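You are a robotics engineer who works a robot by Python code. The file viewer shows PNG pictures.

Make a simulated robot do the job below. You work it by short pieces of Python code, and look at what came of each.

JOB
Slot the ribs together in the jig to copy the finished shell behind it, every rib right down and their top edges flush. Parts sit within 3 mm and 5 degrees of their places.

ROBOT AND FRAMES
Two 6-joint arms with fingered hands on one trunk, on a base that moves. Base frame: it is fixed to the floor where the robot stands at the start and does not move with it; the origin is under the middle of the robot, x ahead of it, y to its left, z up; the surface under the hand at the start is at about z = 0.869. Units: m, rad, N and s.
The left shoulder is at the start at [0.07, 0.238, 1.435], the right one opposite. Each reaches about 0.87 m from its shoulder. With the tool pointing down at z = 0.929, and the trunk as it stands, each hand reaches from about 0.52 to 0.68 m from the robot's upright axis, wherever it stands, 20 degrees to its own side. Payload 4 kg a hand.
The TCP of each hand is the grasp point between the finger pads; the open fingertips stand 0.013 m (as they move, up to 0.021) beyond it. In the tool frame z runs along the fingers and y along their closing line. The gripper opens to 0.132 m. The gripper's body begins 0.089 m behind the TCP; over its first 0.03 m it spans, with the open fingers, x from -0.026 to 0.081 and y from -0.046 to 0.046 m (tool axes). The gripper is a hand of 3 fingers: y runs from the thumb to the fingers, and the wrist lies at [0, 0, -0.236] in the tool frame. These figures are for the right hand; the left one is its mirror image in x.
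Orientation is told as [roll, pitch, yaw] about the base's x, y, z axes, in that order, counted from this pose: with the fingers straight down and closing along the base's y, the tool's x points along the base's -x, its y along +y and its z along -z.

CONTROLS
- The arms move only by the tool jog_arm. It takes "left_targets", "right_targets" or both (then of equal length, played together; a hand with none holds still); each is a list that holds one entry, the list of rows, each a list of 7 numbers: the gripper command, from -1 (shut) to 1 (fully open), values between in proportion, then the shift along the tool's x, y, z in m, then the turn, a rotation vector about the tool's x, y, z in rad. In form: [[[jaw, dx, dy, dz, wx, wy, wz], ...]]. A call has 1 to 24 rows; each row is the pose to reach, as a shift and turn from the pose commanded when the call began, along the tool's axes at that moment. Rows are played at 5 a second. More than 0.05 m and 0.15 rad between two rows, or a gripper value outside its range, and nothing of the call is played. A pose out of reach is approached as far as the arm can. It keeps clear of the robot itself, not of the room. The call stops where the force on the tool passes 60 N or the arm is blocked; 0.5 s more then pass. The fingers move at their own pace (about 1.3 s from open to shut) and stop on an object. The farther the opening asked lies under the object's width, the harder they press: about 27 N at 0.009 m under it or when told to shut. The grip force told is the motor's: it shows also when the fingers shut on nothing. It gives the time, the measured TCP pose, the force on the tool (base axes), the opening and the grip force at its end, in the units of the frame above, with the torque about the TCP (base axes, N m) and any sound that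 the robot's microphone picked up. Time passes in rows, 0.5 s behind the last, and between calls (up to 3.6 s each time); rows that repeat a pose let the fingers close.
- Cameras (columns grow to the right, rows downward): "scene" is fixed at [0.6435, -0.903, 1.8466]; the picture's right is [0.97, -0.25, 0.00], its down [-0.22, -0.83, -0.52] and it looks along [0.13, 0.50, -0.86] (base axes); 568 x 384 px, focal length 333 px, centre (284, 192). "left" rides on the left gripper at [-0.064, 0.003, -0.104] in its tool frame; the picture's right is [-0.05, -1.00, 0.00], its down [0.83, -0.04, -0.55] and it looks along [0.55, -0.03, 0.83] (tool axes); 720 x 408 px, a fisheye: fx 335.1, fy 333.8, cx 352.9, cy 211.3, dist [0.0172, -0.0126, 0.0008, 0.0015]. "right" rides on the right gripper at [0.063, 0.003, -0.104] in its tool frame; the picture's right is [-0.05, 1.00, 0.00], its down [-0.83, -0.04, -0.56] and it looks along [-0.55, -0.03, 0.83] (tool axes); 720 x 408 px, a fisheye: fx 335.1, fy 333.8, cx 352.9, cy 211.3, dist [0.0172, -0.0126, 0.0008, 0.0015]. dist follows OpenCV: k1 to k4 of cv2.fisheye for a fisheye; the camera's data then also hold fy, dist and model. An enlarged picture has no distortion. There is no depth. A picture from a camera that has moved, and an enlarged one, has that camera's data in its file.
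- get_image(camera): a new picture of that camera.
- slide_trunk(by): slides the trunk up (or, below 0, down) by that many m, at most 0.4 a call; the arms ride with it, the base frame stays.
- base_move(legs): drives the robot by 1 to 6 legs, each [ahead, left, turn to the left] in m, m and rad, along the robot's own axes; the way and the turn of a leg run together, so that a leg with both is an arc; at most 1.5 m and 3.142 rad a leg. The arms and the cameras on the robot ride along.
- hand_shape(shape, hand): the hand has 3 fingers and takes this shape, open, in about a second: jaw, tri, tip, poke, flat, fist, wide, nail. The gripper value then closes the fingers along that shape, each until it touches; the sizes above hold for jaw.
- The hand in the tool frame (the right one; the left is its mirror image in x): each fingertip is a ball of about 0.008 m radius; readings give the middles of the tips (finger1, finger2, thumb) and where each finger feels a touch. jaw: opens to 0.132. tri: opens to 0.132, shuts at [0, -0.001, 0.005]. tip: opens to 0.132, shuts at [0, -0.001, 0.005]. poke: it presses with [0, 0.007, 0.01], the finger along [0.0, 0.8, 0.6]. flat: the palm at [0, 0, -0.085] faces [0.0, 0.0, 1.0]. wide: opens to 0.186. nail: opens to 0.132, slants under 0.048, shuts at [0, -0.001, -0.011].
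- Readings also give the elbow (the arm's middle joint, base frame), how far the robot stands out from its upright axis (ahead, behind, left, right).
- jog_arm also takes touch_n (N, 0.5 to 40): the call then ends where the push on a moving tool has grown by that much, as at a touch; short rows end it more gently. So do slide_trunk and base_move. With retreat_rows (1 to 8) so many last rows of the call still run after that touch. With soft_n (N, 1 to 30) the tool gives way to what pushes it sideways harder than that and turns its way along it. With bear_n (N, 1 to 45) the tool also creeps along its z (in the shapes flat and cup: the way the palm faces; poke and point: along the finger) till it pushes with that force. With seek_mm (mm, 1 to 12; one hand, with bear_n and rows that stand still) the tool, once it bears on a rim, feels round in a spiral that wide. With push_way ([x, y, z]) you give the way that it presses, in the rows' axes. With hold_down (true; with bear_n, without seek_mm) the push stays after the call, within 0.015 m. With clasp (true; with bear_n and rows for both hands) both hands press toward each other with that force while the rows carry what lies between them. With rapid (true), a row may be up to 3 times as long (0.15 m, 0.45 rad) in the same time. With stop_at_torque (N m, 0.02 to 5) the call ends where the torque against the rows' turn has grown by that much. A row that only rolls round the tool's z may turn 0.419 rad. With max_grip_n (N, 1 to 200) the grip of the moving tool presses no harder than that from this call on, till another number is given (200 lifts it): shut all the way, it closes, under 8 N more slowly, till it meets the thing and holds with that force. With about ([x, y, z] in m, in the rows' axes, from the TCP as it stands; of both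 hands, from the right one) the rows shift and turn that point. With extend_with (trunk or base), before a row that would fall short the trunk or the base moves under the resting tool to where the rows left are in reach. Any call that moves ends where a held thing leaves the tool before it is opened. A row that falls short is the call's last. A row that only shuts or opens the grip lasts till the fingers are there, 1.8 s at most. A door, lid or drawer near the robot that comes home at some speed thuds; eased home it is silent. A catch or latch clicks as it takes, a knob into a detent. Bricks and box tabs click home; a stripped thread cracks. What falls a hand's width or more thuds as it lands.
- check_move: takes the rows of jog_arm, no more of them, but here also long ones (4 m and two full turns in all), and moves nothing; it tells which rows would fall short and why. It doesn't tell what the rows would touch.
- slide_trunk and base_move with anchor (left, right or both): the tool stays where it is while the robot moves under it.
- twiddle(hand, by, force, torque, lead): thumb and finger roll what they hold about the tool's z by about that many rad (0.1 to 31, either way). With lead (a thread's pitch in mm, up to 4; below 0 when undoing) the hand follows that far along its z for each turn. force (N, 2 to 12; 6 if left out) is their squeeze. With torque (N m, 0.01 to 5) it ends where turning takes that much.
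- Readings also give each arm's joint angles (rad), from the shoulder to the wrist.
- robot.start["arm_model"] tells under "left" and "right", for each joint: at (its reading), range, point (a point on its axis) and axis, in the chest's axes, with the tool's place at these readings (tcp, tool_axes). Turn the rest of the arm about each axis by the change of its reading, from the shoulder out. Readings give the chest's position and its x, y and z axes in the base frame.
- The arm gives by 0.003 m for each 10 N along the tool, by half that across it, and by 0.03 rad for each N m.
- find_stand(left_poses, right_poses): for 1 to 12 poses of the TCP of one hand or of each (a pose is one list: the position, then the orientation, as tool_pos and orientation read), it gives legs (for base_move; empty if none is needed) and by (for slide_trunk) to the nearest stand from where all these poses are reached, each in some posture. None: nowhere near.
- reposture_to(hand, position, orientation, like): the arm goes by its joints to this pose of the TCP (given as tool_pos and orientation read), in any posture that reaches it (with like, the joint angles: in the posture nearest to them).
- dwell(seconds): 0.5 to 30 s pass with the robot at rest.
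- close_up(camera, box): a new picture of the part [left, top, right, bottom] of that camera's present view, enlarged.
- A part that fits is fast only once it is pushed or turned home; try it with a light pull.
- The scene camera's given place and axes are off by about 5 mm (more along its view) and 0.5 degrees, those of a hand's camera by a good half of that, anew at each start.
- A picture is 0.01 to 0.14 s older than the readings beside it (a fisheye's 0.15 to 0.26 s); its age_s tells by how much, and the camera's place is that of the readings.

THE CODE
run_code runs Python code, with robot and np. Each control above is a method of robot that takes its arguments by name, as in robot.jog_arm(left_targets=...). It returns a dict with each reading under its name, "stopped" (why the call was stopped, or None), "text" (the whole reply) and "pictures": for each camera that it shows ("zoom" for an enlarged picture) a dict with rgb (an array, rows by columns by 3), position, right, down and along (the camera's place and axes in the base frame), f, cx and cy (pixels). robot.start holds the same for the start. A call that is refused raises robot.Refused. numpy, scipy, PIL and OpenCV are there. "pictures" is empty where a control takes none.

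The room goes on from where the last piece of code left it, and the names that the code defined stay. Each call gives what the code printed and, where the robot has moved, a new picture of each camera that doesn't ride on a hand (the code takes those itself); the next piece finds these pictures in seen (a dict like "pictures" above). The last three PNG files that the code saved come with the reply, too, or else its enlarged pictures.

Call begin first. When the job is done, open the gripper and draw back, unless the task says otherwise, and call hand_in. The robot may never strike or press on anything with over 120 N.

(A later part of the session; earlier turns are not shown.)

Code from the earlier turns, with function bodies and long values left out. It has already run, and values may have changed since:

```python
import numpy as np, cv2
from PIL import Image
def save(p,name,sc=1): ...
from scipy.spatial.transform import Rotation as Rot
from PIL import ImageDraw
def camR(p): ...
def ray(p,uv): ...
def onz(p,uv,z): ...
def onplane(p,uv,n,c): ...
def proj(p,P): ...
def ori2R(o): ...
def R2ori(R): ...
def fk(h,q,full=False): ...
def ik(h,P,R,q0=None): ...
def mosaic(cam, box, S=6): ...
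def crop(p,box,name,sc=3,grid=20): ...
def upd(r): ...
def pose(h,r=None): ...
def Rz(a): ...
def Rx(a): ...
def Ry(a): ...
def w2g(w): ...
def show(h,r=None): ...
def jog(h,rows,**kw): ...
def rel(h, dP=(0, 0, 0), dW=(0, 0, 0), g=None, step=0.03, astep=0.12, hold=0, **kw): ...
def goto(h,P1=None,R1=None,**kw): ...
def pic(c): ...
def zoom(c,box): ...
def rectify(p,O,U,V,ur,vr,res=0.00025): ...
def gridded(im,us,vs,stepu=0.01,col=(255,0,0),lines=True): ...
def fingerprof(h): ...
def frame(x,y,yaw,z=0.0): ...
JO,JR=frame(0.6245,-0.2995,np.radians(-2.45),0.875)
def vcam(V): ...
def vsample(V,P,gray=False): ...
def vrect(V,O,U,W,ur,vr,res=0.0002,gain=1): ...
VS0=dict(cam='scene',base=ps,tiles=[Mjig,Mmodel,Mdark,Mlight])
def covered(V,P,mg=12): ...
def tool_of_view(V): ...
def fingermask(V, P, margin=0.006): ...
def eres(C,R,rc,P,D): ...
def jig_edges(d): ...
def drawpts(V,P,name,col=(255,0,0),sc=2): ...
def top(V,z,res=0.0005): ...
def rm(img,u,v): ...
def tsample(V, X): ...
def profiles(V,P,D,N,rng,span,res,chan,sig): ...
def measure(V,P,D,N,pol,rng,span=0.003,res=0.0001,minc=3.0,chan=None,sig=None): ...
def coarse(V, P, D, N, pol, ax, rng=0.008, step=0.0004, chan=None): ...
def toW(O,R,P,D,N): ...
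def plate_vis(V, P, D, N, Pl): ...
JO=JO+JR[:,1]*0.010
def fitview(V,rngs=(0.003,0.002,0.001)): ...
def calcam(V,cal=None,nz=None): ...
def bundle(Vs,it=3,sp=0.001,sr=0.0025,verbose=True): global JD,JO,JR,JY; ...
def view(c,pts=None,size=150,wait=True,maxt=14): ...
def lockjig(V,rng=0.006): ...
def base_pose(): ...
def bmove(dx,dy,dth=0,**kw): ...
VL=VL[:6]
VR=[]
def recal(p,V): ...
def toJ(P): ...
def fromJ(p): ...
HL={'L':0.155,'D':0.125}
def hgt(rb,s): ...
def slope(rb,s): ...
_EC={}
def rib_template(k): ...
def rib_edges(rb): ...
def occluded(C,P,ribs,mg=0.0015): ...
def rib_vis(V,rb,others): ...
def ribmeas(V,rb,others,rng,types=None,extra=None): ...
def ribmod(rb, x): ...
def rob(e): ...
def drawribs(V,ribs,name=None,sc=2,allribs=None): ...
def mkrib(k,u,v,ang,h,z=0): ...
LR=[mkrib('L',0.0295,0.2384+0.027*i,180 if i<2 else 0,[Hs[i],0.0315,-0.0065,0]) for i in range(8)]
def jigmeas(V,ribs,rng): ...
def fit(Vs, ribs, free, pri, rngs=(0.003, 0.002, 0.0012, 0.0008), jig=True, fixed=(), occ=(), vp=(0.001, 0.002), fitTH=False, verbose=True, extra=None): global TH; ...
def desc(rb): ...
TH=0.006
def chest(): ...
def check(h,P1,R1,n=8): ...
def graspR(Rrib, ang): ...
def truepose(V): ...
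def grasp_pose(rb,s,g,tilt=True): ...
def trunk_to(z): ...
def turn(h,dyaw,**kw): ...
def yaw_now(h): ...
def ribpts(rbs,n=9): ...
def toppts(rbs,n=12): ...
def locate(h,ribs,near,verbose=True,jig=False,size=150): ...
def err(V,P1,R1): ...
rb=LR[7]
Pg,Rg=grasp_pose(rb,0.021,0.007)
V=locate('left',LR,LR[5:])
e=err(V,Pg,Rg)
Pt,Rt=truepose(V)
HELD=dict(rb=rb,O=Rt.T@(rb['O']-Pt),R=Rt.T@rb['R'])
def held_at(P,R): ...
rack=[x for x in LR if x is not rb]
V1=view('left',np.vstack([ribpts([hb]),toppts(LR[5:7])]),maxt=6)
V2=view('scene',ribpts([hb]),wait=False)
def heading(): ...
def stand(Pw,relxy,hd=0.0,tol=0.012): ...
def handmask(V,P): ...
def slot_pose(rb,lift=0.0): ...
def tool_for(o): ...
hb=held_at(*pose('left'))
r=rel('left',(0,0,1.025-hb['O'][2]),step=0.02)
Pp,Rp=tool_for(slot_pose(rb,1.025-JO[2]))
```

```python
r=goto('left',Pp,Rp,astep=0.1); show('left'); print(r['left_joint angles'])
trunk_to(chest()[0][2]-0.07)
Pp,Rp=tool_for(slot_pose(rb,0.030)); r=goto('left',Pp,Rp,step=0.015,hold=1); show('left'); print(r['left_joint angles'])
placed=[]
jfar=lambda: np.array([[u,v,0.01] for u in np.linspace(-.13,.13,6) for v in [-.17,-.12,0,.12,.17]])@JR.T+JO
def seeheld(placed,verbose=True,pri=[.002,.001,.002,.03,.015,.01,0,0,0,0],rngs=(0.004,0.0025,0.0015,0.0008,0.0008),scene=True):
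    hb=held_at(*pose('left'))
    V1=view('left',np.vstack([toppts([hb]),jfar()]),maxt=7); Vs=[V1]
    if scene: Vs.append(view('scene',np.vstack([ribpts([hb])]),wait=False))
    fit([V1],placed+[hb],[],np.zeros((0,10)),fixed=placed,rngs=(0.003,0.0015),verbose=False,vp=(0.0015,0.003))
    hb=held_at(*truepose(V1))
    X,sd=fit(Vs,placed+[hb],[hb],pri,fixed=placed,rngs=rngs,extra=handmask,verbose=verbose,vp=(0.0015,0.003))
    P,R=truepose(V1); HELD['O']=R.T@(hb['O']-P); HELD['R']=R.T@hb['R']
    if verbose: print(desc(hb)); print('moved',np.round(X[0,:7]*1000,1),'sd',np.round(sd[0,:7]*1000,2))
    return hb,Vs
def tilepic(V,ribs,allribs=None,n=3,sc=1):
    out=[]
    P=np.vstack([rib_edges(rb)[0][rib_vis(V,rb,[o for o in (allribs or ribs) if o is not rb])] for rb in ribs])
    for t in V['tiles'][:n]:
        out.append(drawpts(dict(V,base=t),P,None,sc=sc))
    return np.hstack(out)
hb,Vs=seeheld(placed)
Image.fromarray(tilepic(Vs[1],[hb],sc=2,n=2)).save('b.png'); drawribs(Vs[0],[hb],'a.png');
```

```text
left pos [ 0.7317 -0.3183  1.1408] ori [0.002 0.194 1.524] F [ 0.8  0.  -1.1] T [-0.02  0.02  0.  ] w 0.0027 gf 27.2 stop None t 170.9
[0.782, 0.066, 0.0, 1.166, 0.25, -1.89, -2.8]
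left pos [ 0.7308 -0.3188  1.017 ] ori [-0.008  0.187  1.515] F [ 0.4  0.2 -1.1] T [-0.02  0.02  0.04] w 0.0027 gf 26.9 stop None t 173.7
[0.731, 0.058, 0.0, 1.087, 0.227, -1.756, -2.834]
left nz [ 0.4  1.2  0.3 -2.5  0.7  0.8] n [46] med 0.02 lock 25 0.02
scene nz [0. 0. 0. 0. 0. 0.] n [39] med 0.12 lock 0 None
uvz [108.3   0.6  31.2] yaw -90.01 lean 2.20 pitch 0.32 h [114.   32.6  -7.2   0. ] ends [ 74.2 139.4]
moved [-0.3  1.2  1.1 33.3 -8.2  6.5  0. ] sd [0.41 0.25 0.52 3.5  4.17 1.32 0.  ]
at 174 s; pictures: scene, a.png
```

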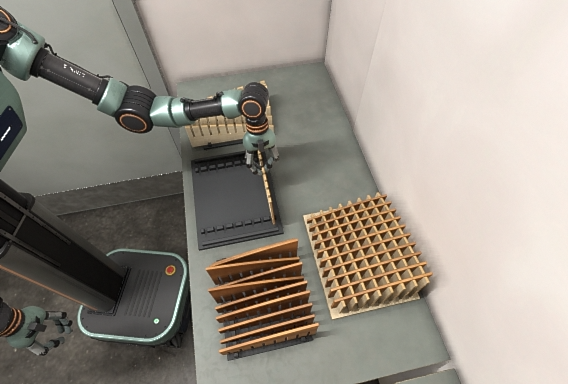

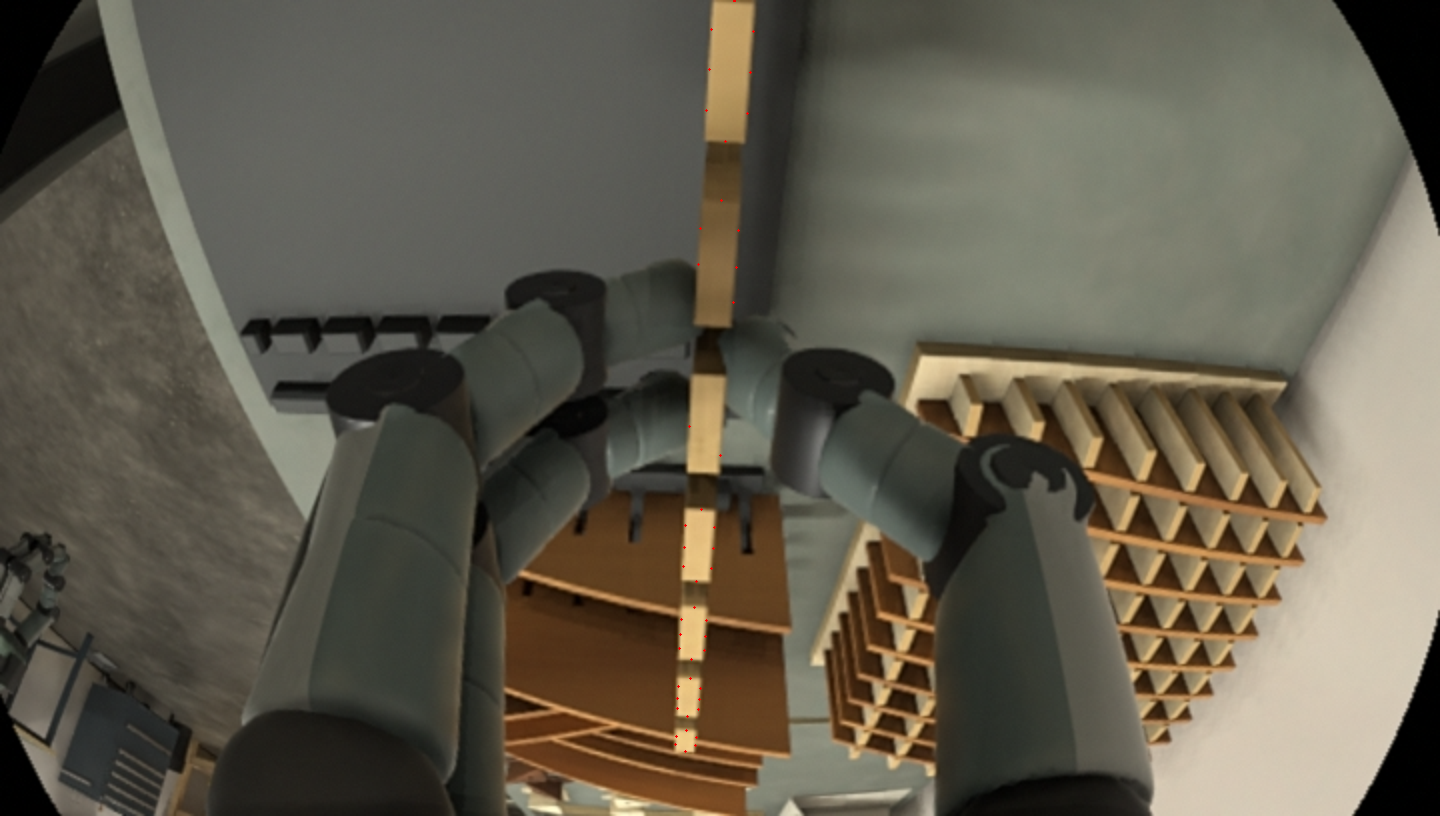

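```python
def cropfit(V,ribs,allribs=None,center=None,half=(0.06,0.19),res=0.0003,mask=True):
    # picture square to the line of sight, with the model's edge points
    C,R=vcam(V); c=center if center is not None else ribs[0]['O']+ribs[0]['R']@[0,0,ribs[0]['h'][0]/2]
    w=(c-C)/np.linalg.norm(c-C); ex=R[:,0]-w*(R[:,0]@w); ex/=np.linalg.norm(ex); ey=np.cross(w,ex)
    a,us,vs=vrect(V,c,ex,ey,(-half[0],half[0]),(-half[1],half[1]),res); im=Image.fromarray(a); d=ImageDraw.Draw(im)
    for rb_ in ribs:
        P=rib_edges(rb_)[0][rib_vis(V,rb_,[o for o in (allribs or ribs) if o is not rb_])]
        if mask: P=P[handmask(V,P)]
        X=C+(P-C)*(((c-C)@w)/((P-C)@w))[:,None]-c
        for u,v in zip((X@ex-us[0])/res,(X@ey-vs[0])/res): d.ellipse([u-1,v-1,u+1,v+1],fill=(255,0,0))
    return np.array(im)
Image.fromarray(cropfit(Vs[1],[hb],half=(0.07,0.17),res=0.00025)).save('b.png')
```

```text
at 174 s; pictures: b.png
```

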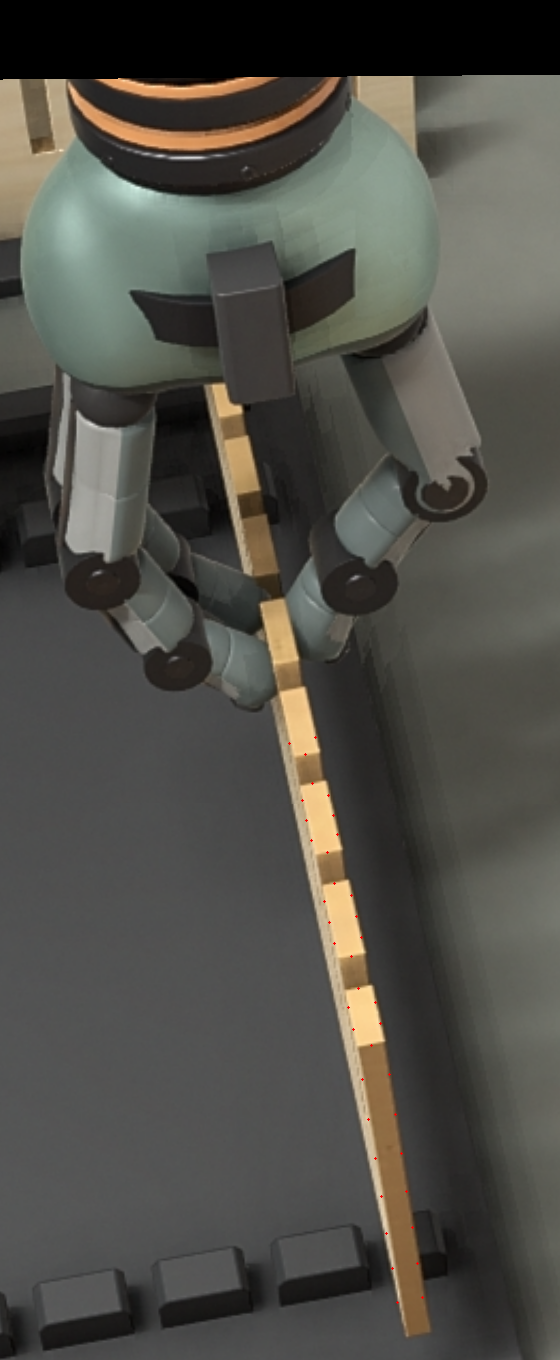

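```python
_EC.clear()
_old_template=rib_template
def rib_template(k):
    if (k,2) in _EC: return _EC[(k,2)]
    E=_old_template(k); L=HL[k]
    E=np.vstack([E,[(e*L,t,0,0,4,e) for e in (-1,1) for t in (-0.3,0.3)],[(e*L,t,0.05,0,1,e) for e in (-1,1) for t in (-1,1)]])
    _EC[(k,2)]=E; return E
def rib_edges(rb):
    E=rib_template(rb['k']); s=E[:,0]; ty=E[:,4]; n=len(E)
    P=np.stack([s,E[:,1]*TH/2,E[:,2]*hgt(rb,s)+E[:,3]],1)
    D=np.zeros((n,3)); N=np.zeros((n,3)); m=slope(rb,s)
    k=ty==0; D[k]=np.stack([np.ones(n),np.zeros(n),m],1)[k]; N[k,1]=E[k,1]
    k=ty==1; D[k,2]=1; N[k,0]=E[k,5]
    k=(ty==2)|(ty==4); D[k,1]=1; N[k,0]=E[k,5]
    k=ty==3; D[k,0]=1; N[k,2]=-1
    D/=np.linalg.norm(D,axis=1)[:,None]
    return P@rb['R'].T+rb['O'],D@rb['R'].T,N@rb['R'].T
def rib_vis(V,rb,others):
    E=rib_template(rb['k']); P,D,N=rib_edges(rb); C,R=vcam(V); c=(C-rb['O'])@rb['R']; q=(P-rb['O'])@rb['R']
    w=c-q; w/=np.linalg.norm(w,axis=1)[:,None]; ty=E[:,4]; m=slope(rb,E[:,0])
    topv=(w[:,2]-m*w[:,0])/np.hypot(1,m)>0.12; fc=w[:,1]*E[:,1]; face=fc>0.10
    endv=(np.abs(E[:,0])>=HL[rb['k']]-1e-6)&(w[:,0]*np.sign(E[:,0])>0.12)
    vis=np.where(ty==0,topv|face,np.where(ty==2,topv,np.where(ty==1,face|endv,np.where(ty==4,endv,fc>0.015))))
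    vis&=np.abs((((C-P)/np.linalg.norm(C-P,axis=1)[:,None])*D).sum(1))<0.96
    return vis&~occluded(C,P,others)&~fingermask(V,P)
def leaned(rb,a,s0=0.02):
    o=dict(rb); ax=rb['R']@np.array([1,0,slope(rb,s0)]); ax/=np.linalg.norm(ax); c=rb['O']+rb['R']@np.array([s0,0,hgt(rb,s0)-0.006])
    Q=Rot.from_rotvec(ax*a).as_matrix(); o['R']=Q@rb['R']; o['O']=c+Q@(rb['O']-c); return o
def escore(V,rb,others,tol=0.0004):
    P,D,N=rib_edges(rb); E=rib_template(rb['k']); k=rib_vis(V,rb,others)&handmask(V,P)&(E[:,4]!=0)&(E[:,4]!=2)
    if k.sum()<3: return 0.0
    ss,n,g,ok=profiles(V,P[k],D[k],N[k],tol,0.003,0.0002,(0.7,0.3,0),0.0003)
    return float(np.sqrt(np.abs(g[ok][:,np.abs(ss)<=tol+1e-6]).max(1)).sum()/(ok.sum()+6))
def seeheld(placed,verbose=True,search=0.07,Vs=None,fith=False):
    hb=held_at(*pose('left'))
    if Vs is None:
        V1=view('left',np.vstack([toppts([hb]),jfar()]),maxt=7); Vs=[V1,view('scene',np.vstack([ribpts([hb])]),wait=False)]
    V1=Vs[0]
    fit([V1],placed+[hb],[],np.zeros((0,10)),fixed=placed,rngs=(0.003,0.0015,0.001),verbose=False,vp=(0.0015,0.003))
    hb=held_at(*truepose(V1)); h0=dict(hb)
    fit([V1],placed+[hb],[hb],[.002,.001,.002,0,.01,.01,0,0,0,0],fixed=placed,rngs=(0.003,0.0015,0.0008),verbose=False,vp=(0.0015,0.003))
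    aa=np.arange(-search,search+1e-9,0.004); sc=np.array([escore(Vs[1],leaned(hb,a),placed) for a in aa])
    hb=leaned(hb,aa[sc.argmax()])
    X,sd=fit(Vs,placed+[hb],[hb],[.002,.001,.002,.015,.01,.01,0.001 if fith else 0,0,0,0],fixed=placed,rngs=(0.0015,0.001,0.0008),extra=handmask,verbose=verbose,vp=(0.0015,0.003))
    P,R=truepose(V1); HELD['O']=R.T@(hb['O']-P); HELD['R']=R.T@hb['R']
    if verbose:
        print('lean search %.3f score %.2f median %.2f'%(aa[sc.argmax()],sc.max(),np.median(sc))); print(desc(hb))
        print('change in hand',np.round(h0['R'].T@(hb['O']-h0['O'])*1000,1),np.round(Rot.from_matrix(h0['R'].T@hb['R']).as_rotvec()*1000,1),'sd',np.round(sd[0,:7]*1000,2))
    return hb,Vs
hb,Vs=seeheld(placed,Vs=Vs)
Image.fromarray(cropfit(Vs[1],[hb],half=(0.07,0.17),res=0.00025)).save('b.png')
```

```text
left nz [ 0.6  0.3  0.1 -0.4  1.6 -1.3] n [46] med 0.02 lock 25 0.02
scene nz [0. 0. 0. 0. 0. 0.] n [48] med 0.11 lock 0 None
lean search 0.006 score 6.64 median 1.98
uvz [109.2  -0.1  31. ] yaw -90.08 lean 2.50 pitch 0.18 h [114.   32.6  -7.2   0. ] ends [ 74.2 139.4]
change in hand [-0.   0.8 -0.3] [ 4.9 -0.   1. ] sd [0.38 0.16 0.42 1.7  3.77 1.31 0.  ]
at 174 s; pictures: b.png
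```

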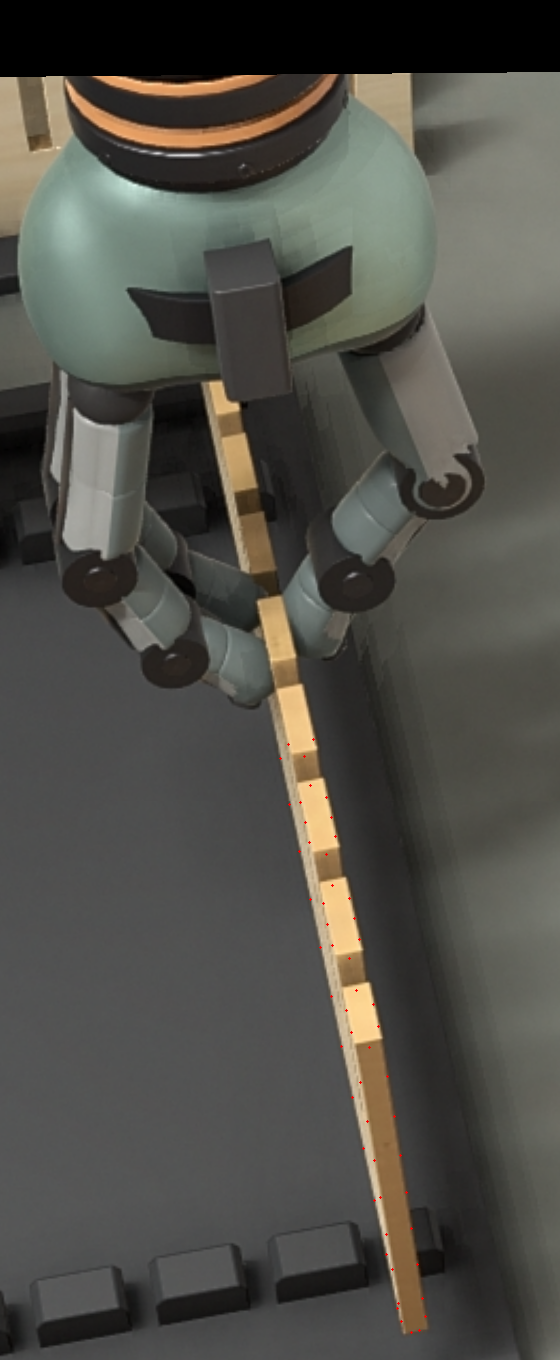

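```python
VSr=view('scene',ribpts([LR[0]]),wait=False)
t=dict(LR[0]); 
X,sd=fit([VS0],[t],[t],[.003,0,.003,0,0,0,.003,0,0,0],rngs=(0.003,0.002,0.001,0.001)); print(desc(t),sd*1000)
t2=dict(LR[0]); rk=[t2]+rack[1:]
X,sd=fit([VR[0],VR[1]],rk,[t2],[.003,.001,.003,0,0,0,.003,0,0,0],fixed=rack[1:],rngs=(0.003,0.002,0.001,0.001)); print(desc(t2),sd*1000)
a,us,vs=vrect(VS0,t['O']-t['R'][:,1]*(-0.003),t['R'][:,0],t['R'][:,2],(0.06,-0.165),(0.10,-0.01),0.00015); Image.fromarray(gridded(a,us,vs)).save('a.png')
```

```text
scene nz [0. 0. 0. 0. 0. 0.] n [150] med 0.18 lock 0 None
uvz [ 30.  240.7  -2.7] yaw 180.00 lean 0.00 pitch 0.00 h [80.9 32.6 -7.2  0. ] ends [ 41.1 106.3] [[0.0902 0.     0.2186 0.     0.     0.     0.2704 0.     0.     0.    ]]
left nz [ 0.2  0.7  0.1 -0.5 -0.4 -0.6] n [134] med 0.09 lock 759 0.08
left nz [ 1.   0.8  1.2  0.   0.8 -1.3] n [145] med 0.09 lock 667 0.12
uvz [ 29.8 240.7  -0.9] yaw 180.00 lean 0.00 pitch 0.00 h [80.  32.6 -7.2  0. ] ends [ 40.2 105.4] [[0.054  0.0305 0.5001 0.     0.     0.     0.5117 0.     0.     0.    ]]
at 174 s; pictures: a.png
```

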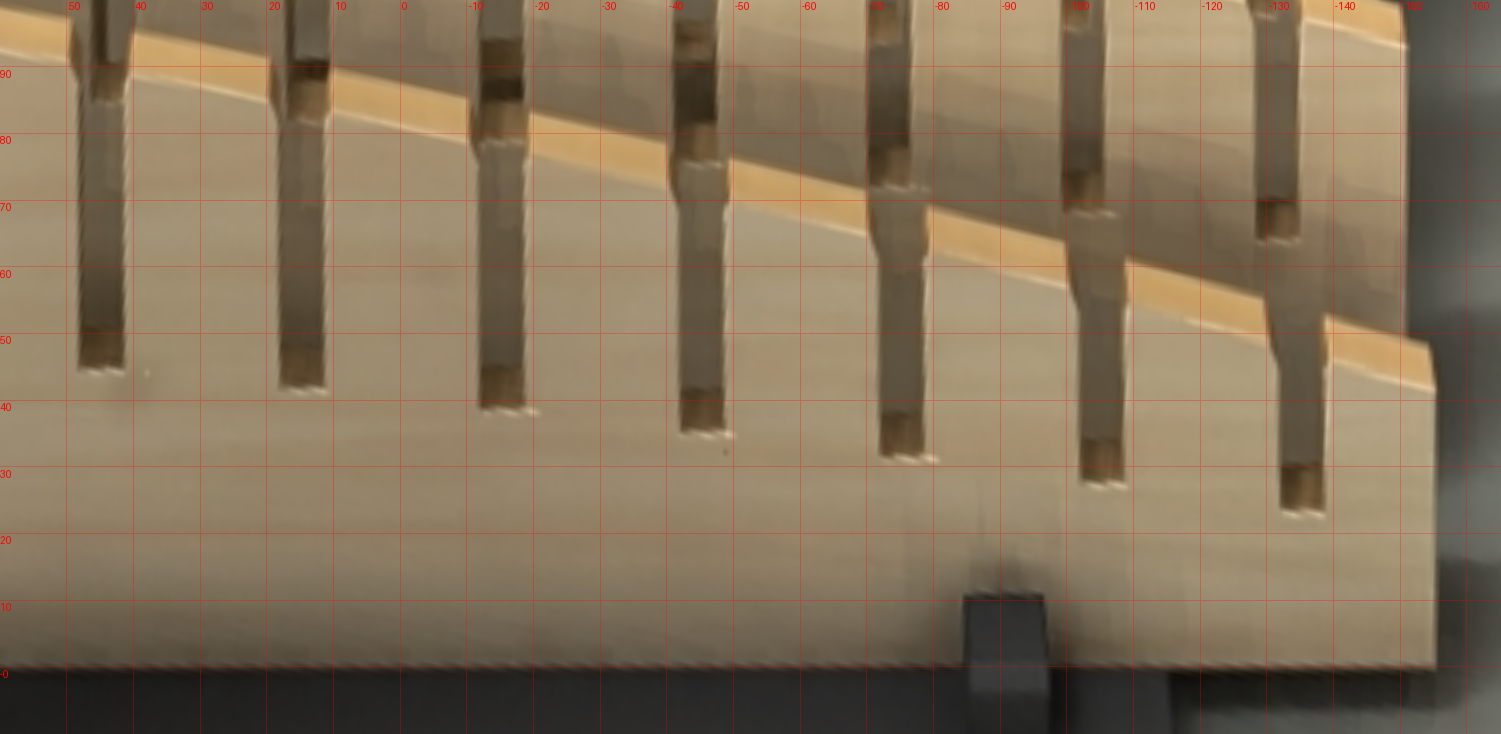

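```python
for x in LR: x['h']=x['h']+[0.0018,0,0,0]; x['O']=x['O']-[0,0,0.0018]
HELD['O']=HELD['O']-HELD['R'][:,2]*0.0018
hb,Vs=seeheld(placed,Vs=Vs)
def correct(Vs,target,gain=1.0,**kw):
    P1,R1=tool_for(target); dP,dW=err(Vs[0],P1,R1); return rel('left',dP*gain,dW*gain,step=0.006,astep=0.03,hold=1,**kw)
r=correct(Vs,slot_pose(rb,0.019)); show('left')
hb,Vs=seeheld(placed,search=0.03)
Image.fromarray(cropfit(Vs[1],[hb],half=(0.07,0.17),res=0.00025)).save('b.png')
```

```text
left nz [ 0.6  0.3  0.1 -0.3  1.7 -1.4] n [46] med 0.02 lock 25 0.02
scene nz [0. 0. 0. 0. 0. 0.] n [48] med 0.13 lock 0 None
lean search -0.002 score 6.47 median 1.94
uvz [109.3  -0.2  29.1] yaw -90.09 lean 2.51 pitch 0.20 h [115.8  32.6  -7.2   0. ] ends [ 76.  141.2]
change in hand [ 0.   0.1 -0.3] [-1.1 -0.7  0.1] sd [0.62 0.17 0.54 1.69 4.   1.4  0.  ]
left pos [ 0.7315 -0.3193  1.0075] ori [0.047 0.188 1.527] F [ 0.4 -0.7 -1.4] T [-0.02 -0.02 -0.01] w 0.0029 gf 26.8 stop None t 175.0
left nz [-0.7 -0.1 -0.4  0.4  2.8 -0.6] n [44] med 0.01 lock 25 0.03
scene nz [0. 0. 0. 0. 0. 0.] n [50] med 0.16 lock 0 None
lean search 0.006 score 6.75 median 2.86
uvz [103.7  -0.7  17.4] yaw -90.07 lean -0.30 pitch 0.21 h [115.8  32.6  -7.2   0. ] ends [ 76.  141.2]
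change in hand [ 0.1  1.5 -2. ] [ 1.5 -3.   1. ] sd [0.54 0.16 0.53 1.75 3.96 1.35 0.  ]
at 176 s; pictures: scene, b.png
```

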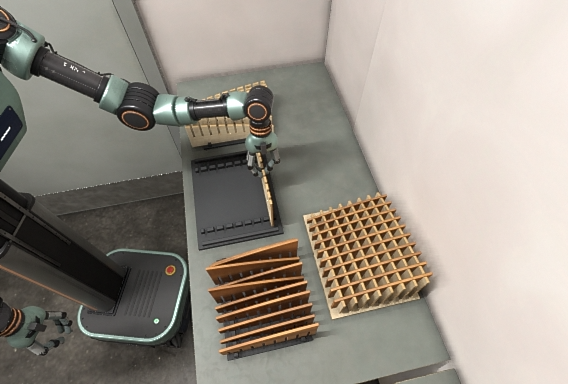

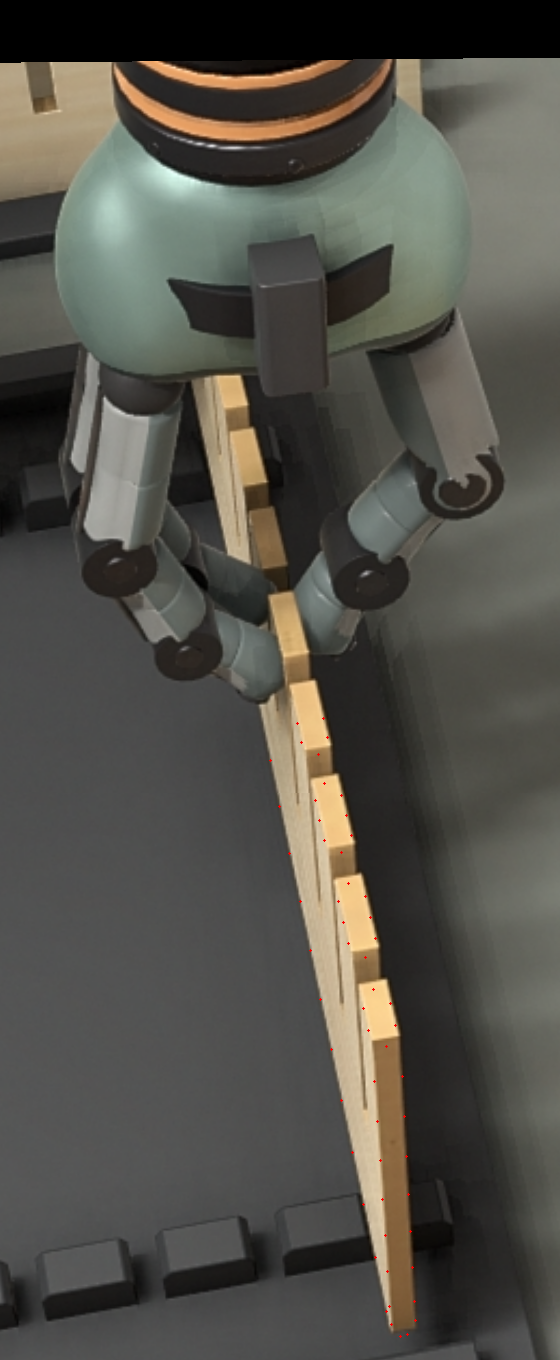

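```python
def ribmeas(V,rb,others,rng,types=None,extra=None):
    P,D,N=rib_edges(rb); vis=rib_vis(V,rb,others); E=rib_template(rb['k'])
    if extra is not None: vis&=extra(V,P)
    cross=np.isin(E[:,4],(2,4))&(V['cam']=='scene'); I,RC,OF=[np.zeros(0,int)],[np.zeros((0,3))],[np.zeros(0)]
    for k,rg in [(vis&~cross,rng),(vis&cross,min(0.0035,rng*2.2))]:
        idx=np.where(k)[0]
        if len(idx)==0: continue
        ok,rc,off,b=measure(V,P[idx],D[idx],N[idx],0,rg,chan=(0.7,0.3,0),minc=5)
        I.append(idx[ok]);RC.append(rc[ok]);OF.append(off[ok])
    return np.concatenate(I),np.vstack(RC),np.concatenate(OF)
hb,Vs=seeheld(placed,search=0.02,Vs=Vs)
idx,rc,off=ribmeas(Vs[1],hb,[],0.0015,extra=handmask); E=rib_template('L'); k=np.isin(E[idx,4],(2,4)); print(np.c_[E[idx][k][:,[0,4,5]],off[k]*1000])
idx,rc,off=ribmeas(Vs[0],hb,[],0.0015); k=np.isin(E[idx,4],(2,4)); print(np.c_[E[idx][k][:,[0,4,5]],off[k]*1000])
print(HELD['O'],R2ori(HELD['R']))
Image.fromarray(cropfit(Vs[1],[hb],half=(0.07,0.17),res=0.00025)).save('b.png')
```

```text
left nz [-0.9  0.9 -0.2 -1.9  1.7  1.7] n [44] med 0.01 lock 25 0.04
scene nz [0. 0. 0. 0. 0. 0.] n [53] med 0.15 lock 0 None
lean search 0.000 score 6.75 median 3.83
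uvz [103.6   0.6  18.1] yaw -89.94 lean -0.24 pitch 0.22 h [115.8  32.6  -7.2   0. ] ends [ 76.  141.2]
change in hand [-1.3 -0.   0.4] [-0.8 -0.3  2. ] sd [0.3  0.17 0.42 1.87 3.27 1.24 0.  ]
[[ 0.155   2.      1.     -0.3998]
 [ 0.0705  2.      1.     -0.0207]
 [ 0.0795  2.     -1.      0.1839]
 [ 0.1005  2.      1.     -0.1037]
 [ 0.1095  2.     -1.      0.2594]
 [ 0.1305  2.      1.     -0.1844]
 [ 0.1395  2.     -1.      0.3257]
 [ 0.155   4.      1.     -0.1707]
 [ 0.155   4.      1.     -0.0546]]
[[ 0.155   2.      1.      0.1053]
 [-0.0405  2.     -1.     -0.3273]
 [-0.0195  2.      1.      0.0763]
 [-0.0105  2.     -1.     -0.1105]
 [ 0.0495  2.     -1.      0.0601]
 [ 0.0705  2.      1.     -0.1052]
 [ 0.0795  2.     -1.      0.4625]
 [ 0.1005  2.      1.     -0.0417]
 [ 0.1095  2.     -1.      0.4018]
 [ 0.1305  2.      1.      0.048 ]
 [ 0.1395  2.     -1.      0.3238]]
[-0.0444 -0.0048  0.1121] [-0.0438  0.1851  3.135 ]
at 176 s; pictures: b.png
```

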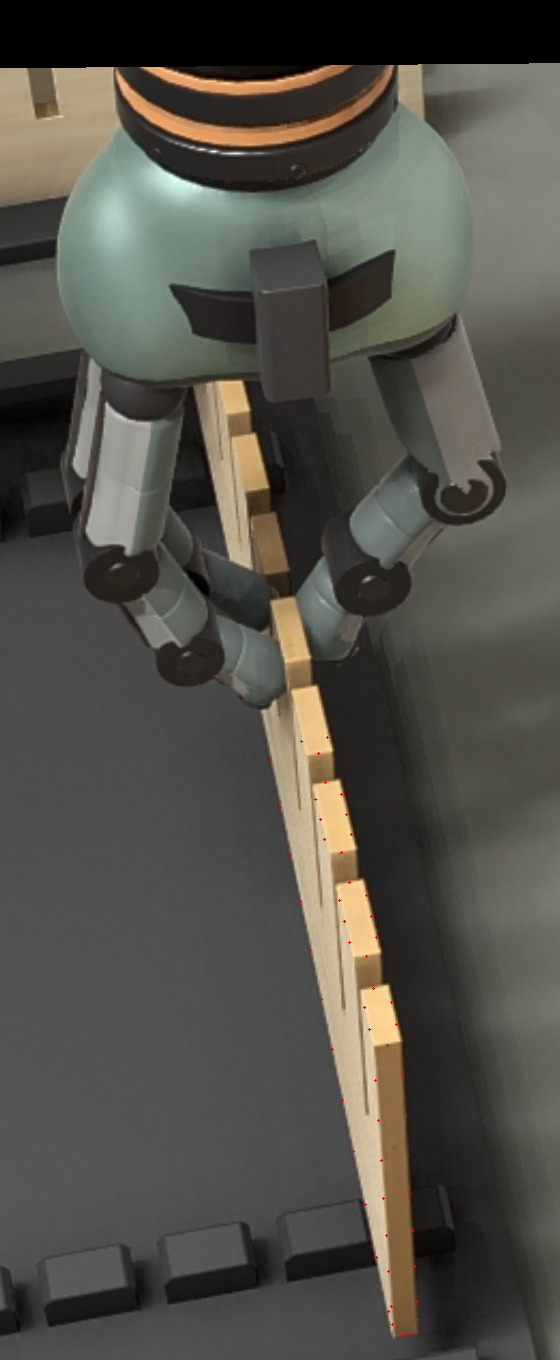

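```python
CH=0.00105; _EC.clear()
r=correct(Vs,slot_pose(rb,0.017)); hb,Vs=seeheld(placed,search=0.016)
P1,R1=tool_for(slot_pose(rb,-0.002)); dP,dW=err(Vs[0],P1,R1); print(dP*1000,dW*1000)
z_start=pose('left')[0][2]-toJ(hb['O'])[2]
r=rel('left',dP*[0.7,0.7,0],dW*0.5,hold=0)
r=rel('left',(0,0,dP[2]),step=0.0015,touch_n=2.5,hold=2); show('left'); print(r.get('left_mean force'),'foot z',pose('left')[0][2]-z_start)
hb,Vs=seeheld(placed,search=0.016)
Image.fromarray(cropfit(Vs[1],[hb],half=(0.07,0.17),res=0.00025)).save('b.png')
```

```text
left nz [-0.   2.1 -0.3 -1.5  0.3  2.1] n [46] med 0.02 lock 21 0.02
scene nz [0. 0. 0. 0. 0. 0.] n [52] med 0.12 lock 0 None
lean search 0.000 score 6.53 median 4.16
uvz [105.8  -0.1  17.5] yaw -90.06 lean 0.20 pitch -0.19 h [115.8  32.6  -7.2   0. ] ends [ 76.  141.2]
change in hand [ 0.  -0.4  1.6] [-1.1 -3.4  1.3] sd [0.31 0.16 0.45 1.74 3.32 1.23 0.  ]
[ -0.3784   0.5439 -19.4597] [-3.2104  3.7286  0.9989]
left pos [ 0.7331 -0.3201  0.9965] ori [0.04  0.188 1.526] F [ 0.3  1.3 -0.2] T [0.   0.   0.03] w 0.0025 gf 27.0 stop stopped in row 9 (left hand): the force on the tool changed by as much as was asked; the commanded pose now lies on the row's line, as far along as the tool got t 179.2
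None foot z 0.008632360969503816
left nz [ 0.3  1.9 -0.7 -1.1 -0.2  0.9] n [39] med 0.01 lock 16 0.02
scene nz [0. 0. 0. 0. 0. 0.] n [55] med 0.15 lock 0 None
lean search -0.008 score 6.77 median 5.18
uvz [105.5  -1.2   8.7] yaw -89.93 lean -0.55 pitch 0.43 h [115.8  32.6  -7.2   0. ] ends [ 76.  141.2]
change in hand [-0.5 -1.   0.9] [-11.9  -5.    2.4] sd [0.44 0.18 0.58 1.74 4.11 1.48 0.  ]
at 180 s; pictures: scene, b.png
```

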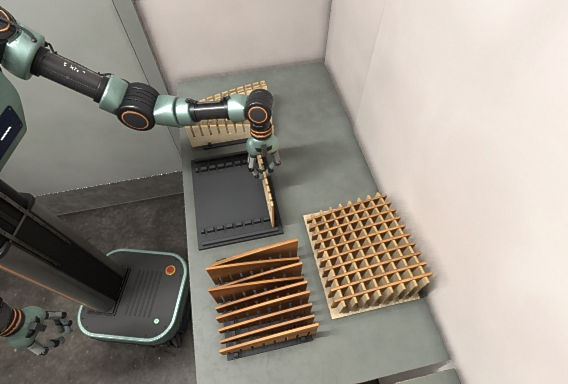

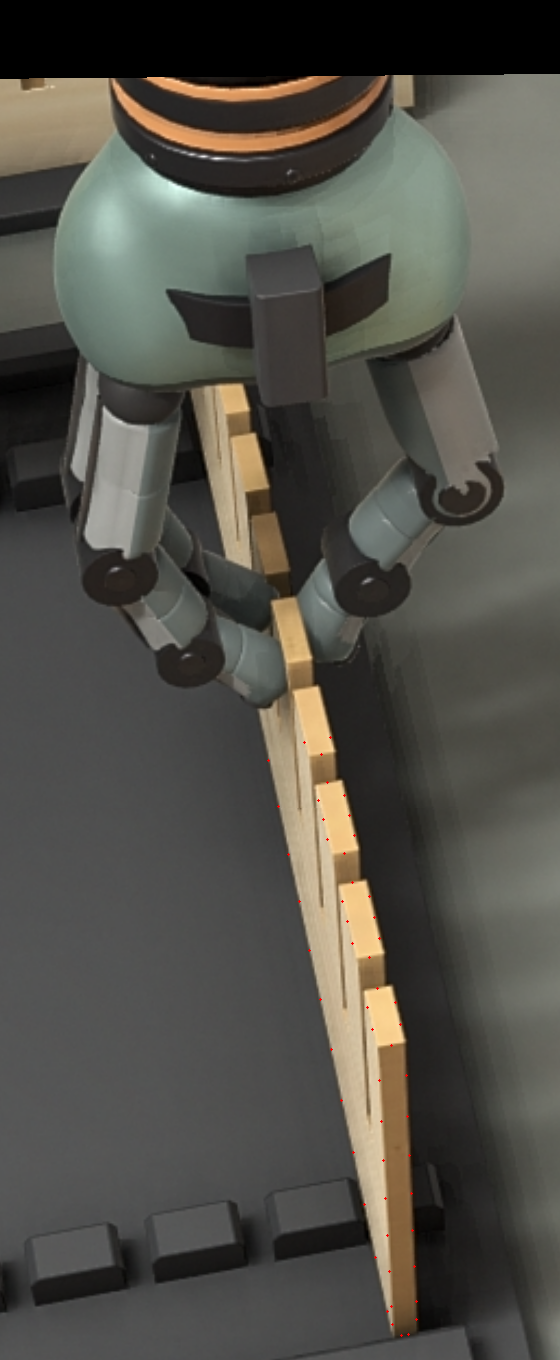

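```python
r=rel('left',JR[:,1]*0.0013+JR[:,0]*(-0.0008),hold=2); show('left'); print(r.get('left_mean force'))
r=rel('left',(0,0,-0.012),step=0.001,touch_n=3,hold=2); show('left'); print(r.get('left_mean force'),'foot z',pose('left')[0][2]-z_start)
r=upd(robot.dwell(seconds=1.0)); print(r['left_mean force'])
hb,Vs=seeheld(placed,search=0.016)
Image.fromarray(cropfit(Vs[1],[hb],half=(0.07,0.17),res=0.00025)).save('b.png')
```

```text
left pos [ 0.7325 -0.3194  0.9971] ori [0.04  0.188 1.526] F [ 0.  -0.4 -0.2] T [-0.01 -0.01  0.  ] w 0.0024 gf 27.3 stop None t 180.4
[0.47, 0.76, -0.55]
left pos [ 0.7324 -0.318   0.9952] ori [0.04  0.188 1.526] F [0.3 0.4 0.4] T [ 0.   -0.04  0.  ] w 0.0024 gf 26.7 stop stopped in row 5 (left hand): the force on the tool changed by as much as was asked; the commanded pose now lies on the row's line, as far along as the tool got t 181.8
None foot z 0.007332360969503737
[0.4, 2.2, 0.88]
left nz [-0.6  1.6 -1.7  0.1  0.1  0.1] n [39] med 0.01 lock 15 0.02
scene nz [0. 0. 0. 0. 0. 0.] n [54] med 0.16 lock 0 None
lean search 0.012 score 6.73 median 3.85
uvz [104.7  -0.7   6. ] yaw -89.93 lean -0.09 pitch 0.71 h [115.8  32.6  -7.2   0. ] ends [ 76.  141.2]
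change in hand [ 0.5  1.3 -0.9] [ 7.5 -7.2  1.6] sd [0.45 0.19 0.54 1.79 4.04 1.58 0.  ]
at 183 s; pictures: scene, b.png
```

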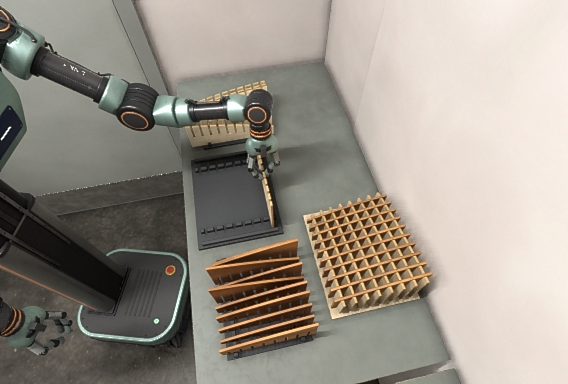

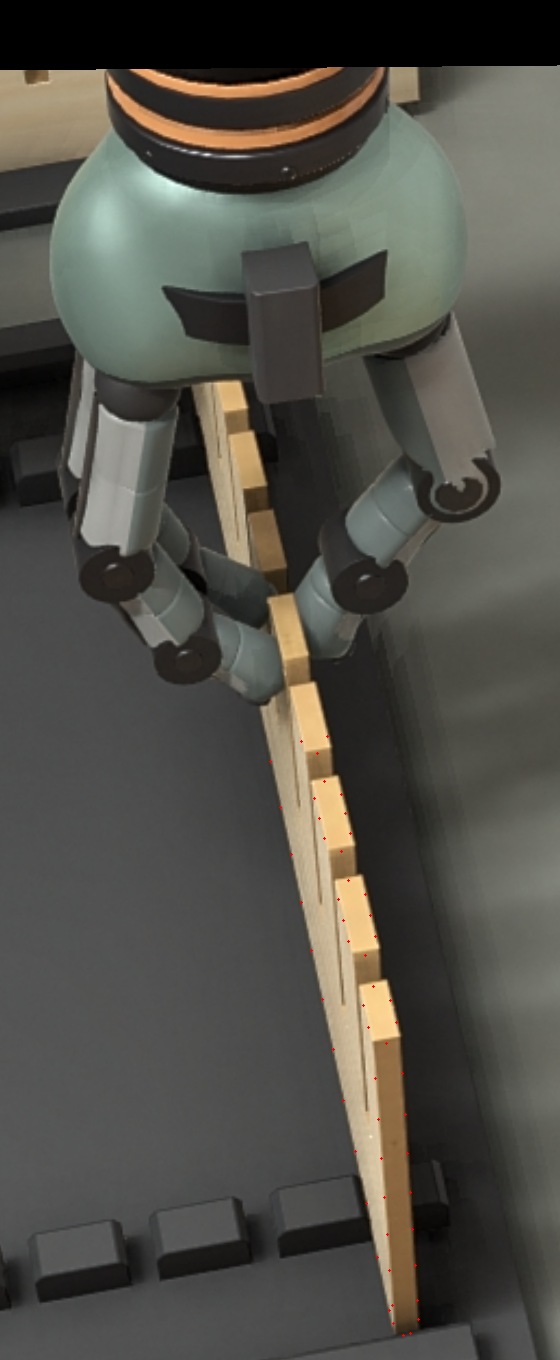

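```python
def meanF(h='left',s=0.8):
    r=upd(robot.dwell(seconds=s)); return np.array(r[h+'_mean force'])
def feel_down(z_start,z_goal,W,fmax=3.0,n=8,stepmax=0.004,kl=0.0005,verbose=True):
    # lower until the foot is at z_goal or the push is straight up; yield to side forces
    for i in range(n):
        F=meanF()+[0,0,W]; z=pose('left')[0][2]-z_start
        if verbose: print(' z %.1f F %s'%(z*1000,np.round(F,1)))
        lat=np.hypot(F[0],F[1])
        if z<=z_goal+0.0005 and lat<1.0: return 'goal',z,F
        if F[2]>fmax*0.6 and lat<0.35*F[2]: return 'bears',z,F
        if lat>0.5: rel('left',np.clip([F[0]*kl,F[1]*kl,0],-0.001,0.001))
        if z>z_goal+0.0005: rel('left',(0,0,-min(stepmax,z-z_goal)),step=0.001,touch_n=max(2.0,fmax-max(F[2],0)))
    return 'ran out',z,F
print(feel_down(z_start,-0.003,1.37))
hb,Vs=seeheld(placed,search=0.016)
Image.fromarray(cropfit(Vs[1],[hb],half=(0.07,0.17),res=0.00025)).save('b.png')
```

```text
z 7.6 F [0.3 2.7 2.3]
 z 3.2 F [0.  0.2 0.2]
 z 0.5 F [0.5 0.1 1.9]
('bears', np.float64(0.000532360969503709), array([0.49, 0.07, 1.93]))
left nz [ 0.6  1.  -1.  -2.3 -0.4  1.4] n [37] med 0.01 lock 16 0.02
scene nz [0. 0. 0. 0. 0. 0.] n [54] med 0.12 lock 0 None
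lean search -0.008 score 6.08 median 4.73
uvz [105.1   1.1   0.5] yaw -90.06 lean -0.53 pitch -0.06 h [115.8  32.6  -7.2   0. ] ends [ 76.  141.2]
change in hand [-2.7 -1.7  1.1] [-10.7  12.   -0.9] sd [0.47 0.19 0.63 1.84 4.29 1.61 0.  ]
at 189 s; pictures: scene, b.png
```

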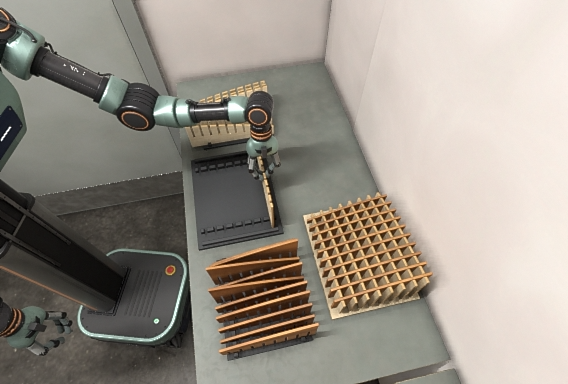

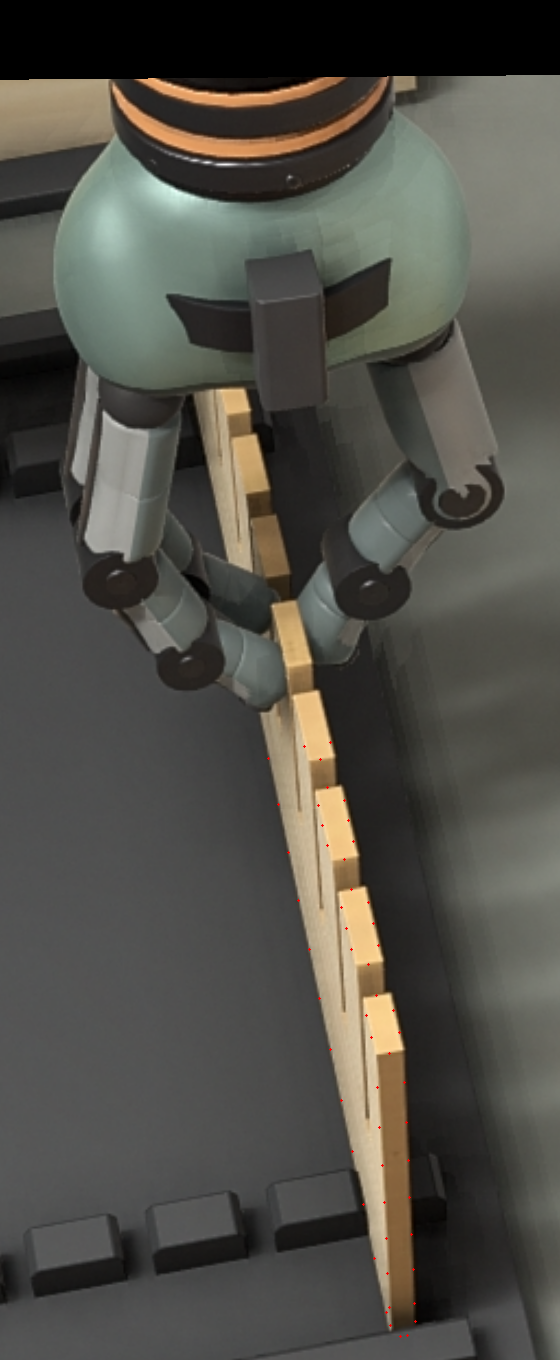

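```python
def seeplaced(free,placed,verbose=True,scene=True,pri=[.002,.001,.002,.02,.005,.004,0,0,0,0],rngs=(0.003,0.002,0.001,0.0008)):
    Vs=[view('left',np.vstack([toppts(free),jfar()]),maxt=7)]
    if scene: Vs.append(view('scene',ribpts(free),wait=False))
    fixed=[o for o in placed if not any(o is f for f in free)]
    fit(Vs,placed,free,pri,fixed=fixed,rngs=rngs,extra=handmask,verbose=verbose,vp=(0.0015,0.003))
    for o in free: print(o['k'],o['n'],desc(o))
    return Vs
r=jog('left',[[w2g(0.012),0,0,0,0,0,0]]*3); show('left'); print(r.get('left_touch'))
r=rel('left',(0,0,0.04),step=0.008,touch_n=3); show('left')
r=rel('left',(-0.04,0.06,0.03),g=1,hold=3)
rb.update(slot_pose(rb)); placed=[rb]
Vs=seeplaced([rb],placed)
Image.fromarray(cropfit(Vs[1],[rb],half=(0.07,0.17),res=0.00025)).save('b.png'); drawribs(Vs[0],placed,'a.png');
```

```text
left pos [ 0.7323 -0.3183  0.9887] ori [0.038 0.189 1.526] F [0.2 1.  0. ] T [0.01 0.05 0.02] w 0.012 gf 0.1 stop None t 190.8
None
left pos [ 0.7323 -0.3177  1.0268] ori [0.038 0.189 1.526] F [ 0.2 -0.7  0.2] T [-0.02  0.01  0.01] w 0.012 gf 0.0 stop None t 192.8
left nz [-0.2  1.2  0.3 -0.2 -1.8  0.6] n [121] med 0.07 lock 54 0.03
scene nz [0. 0. 0. 0. 0. 0.] n [65] med 0.11 lock 0 None
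L 8 uvz [105.    0.8   1. ] yaw -90.11 lean 0.02 pitch -0.05 h [115.8  32.6  -7.2   0. ] ends [ 76.  141.2]
at 195 s; pictures: scene, b.png, a.png
```

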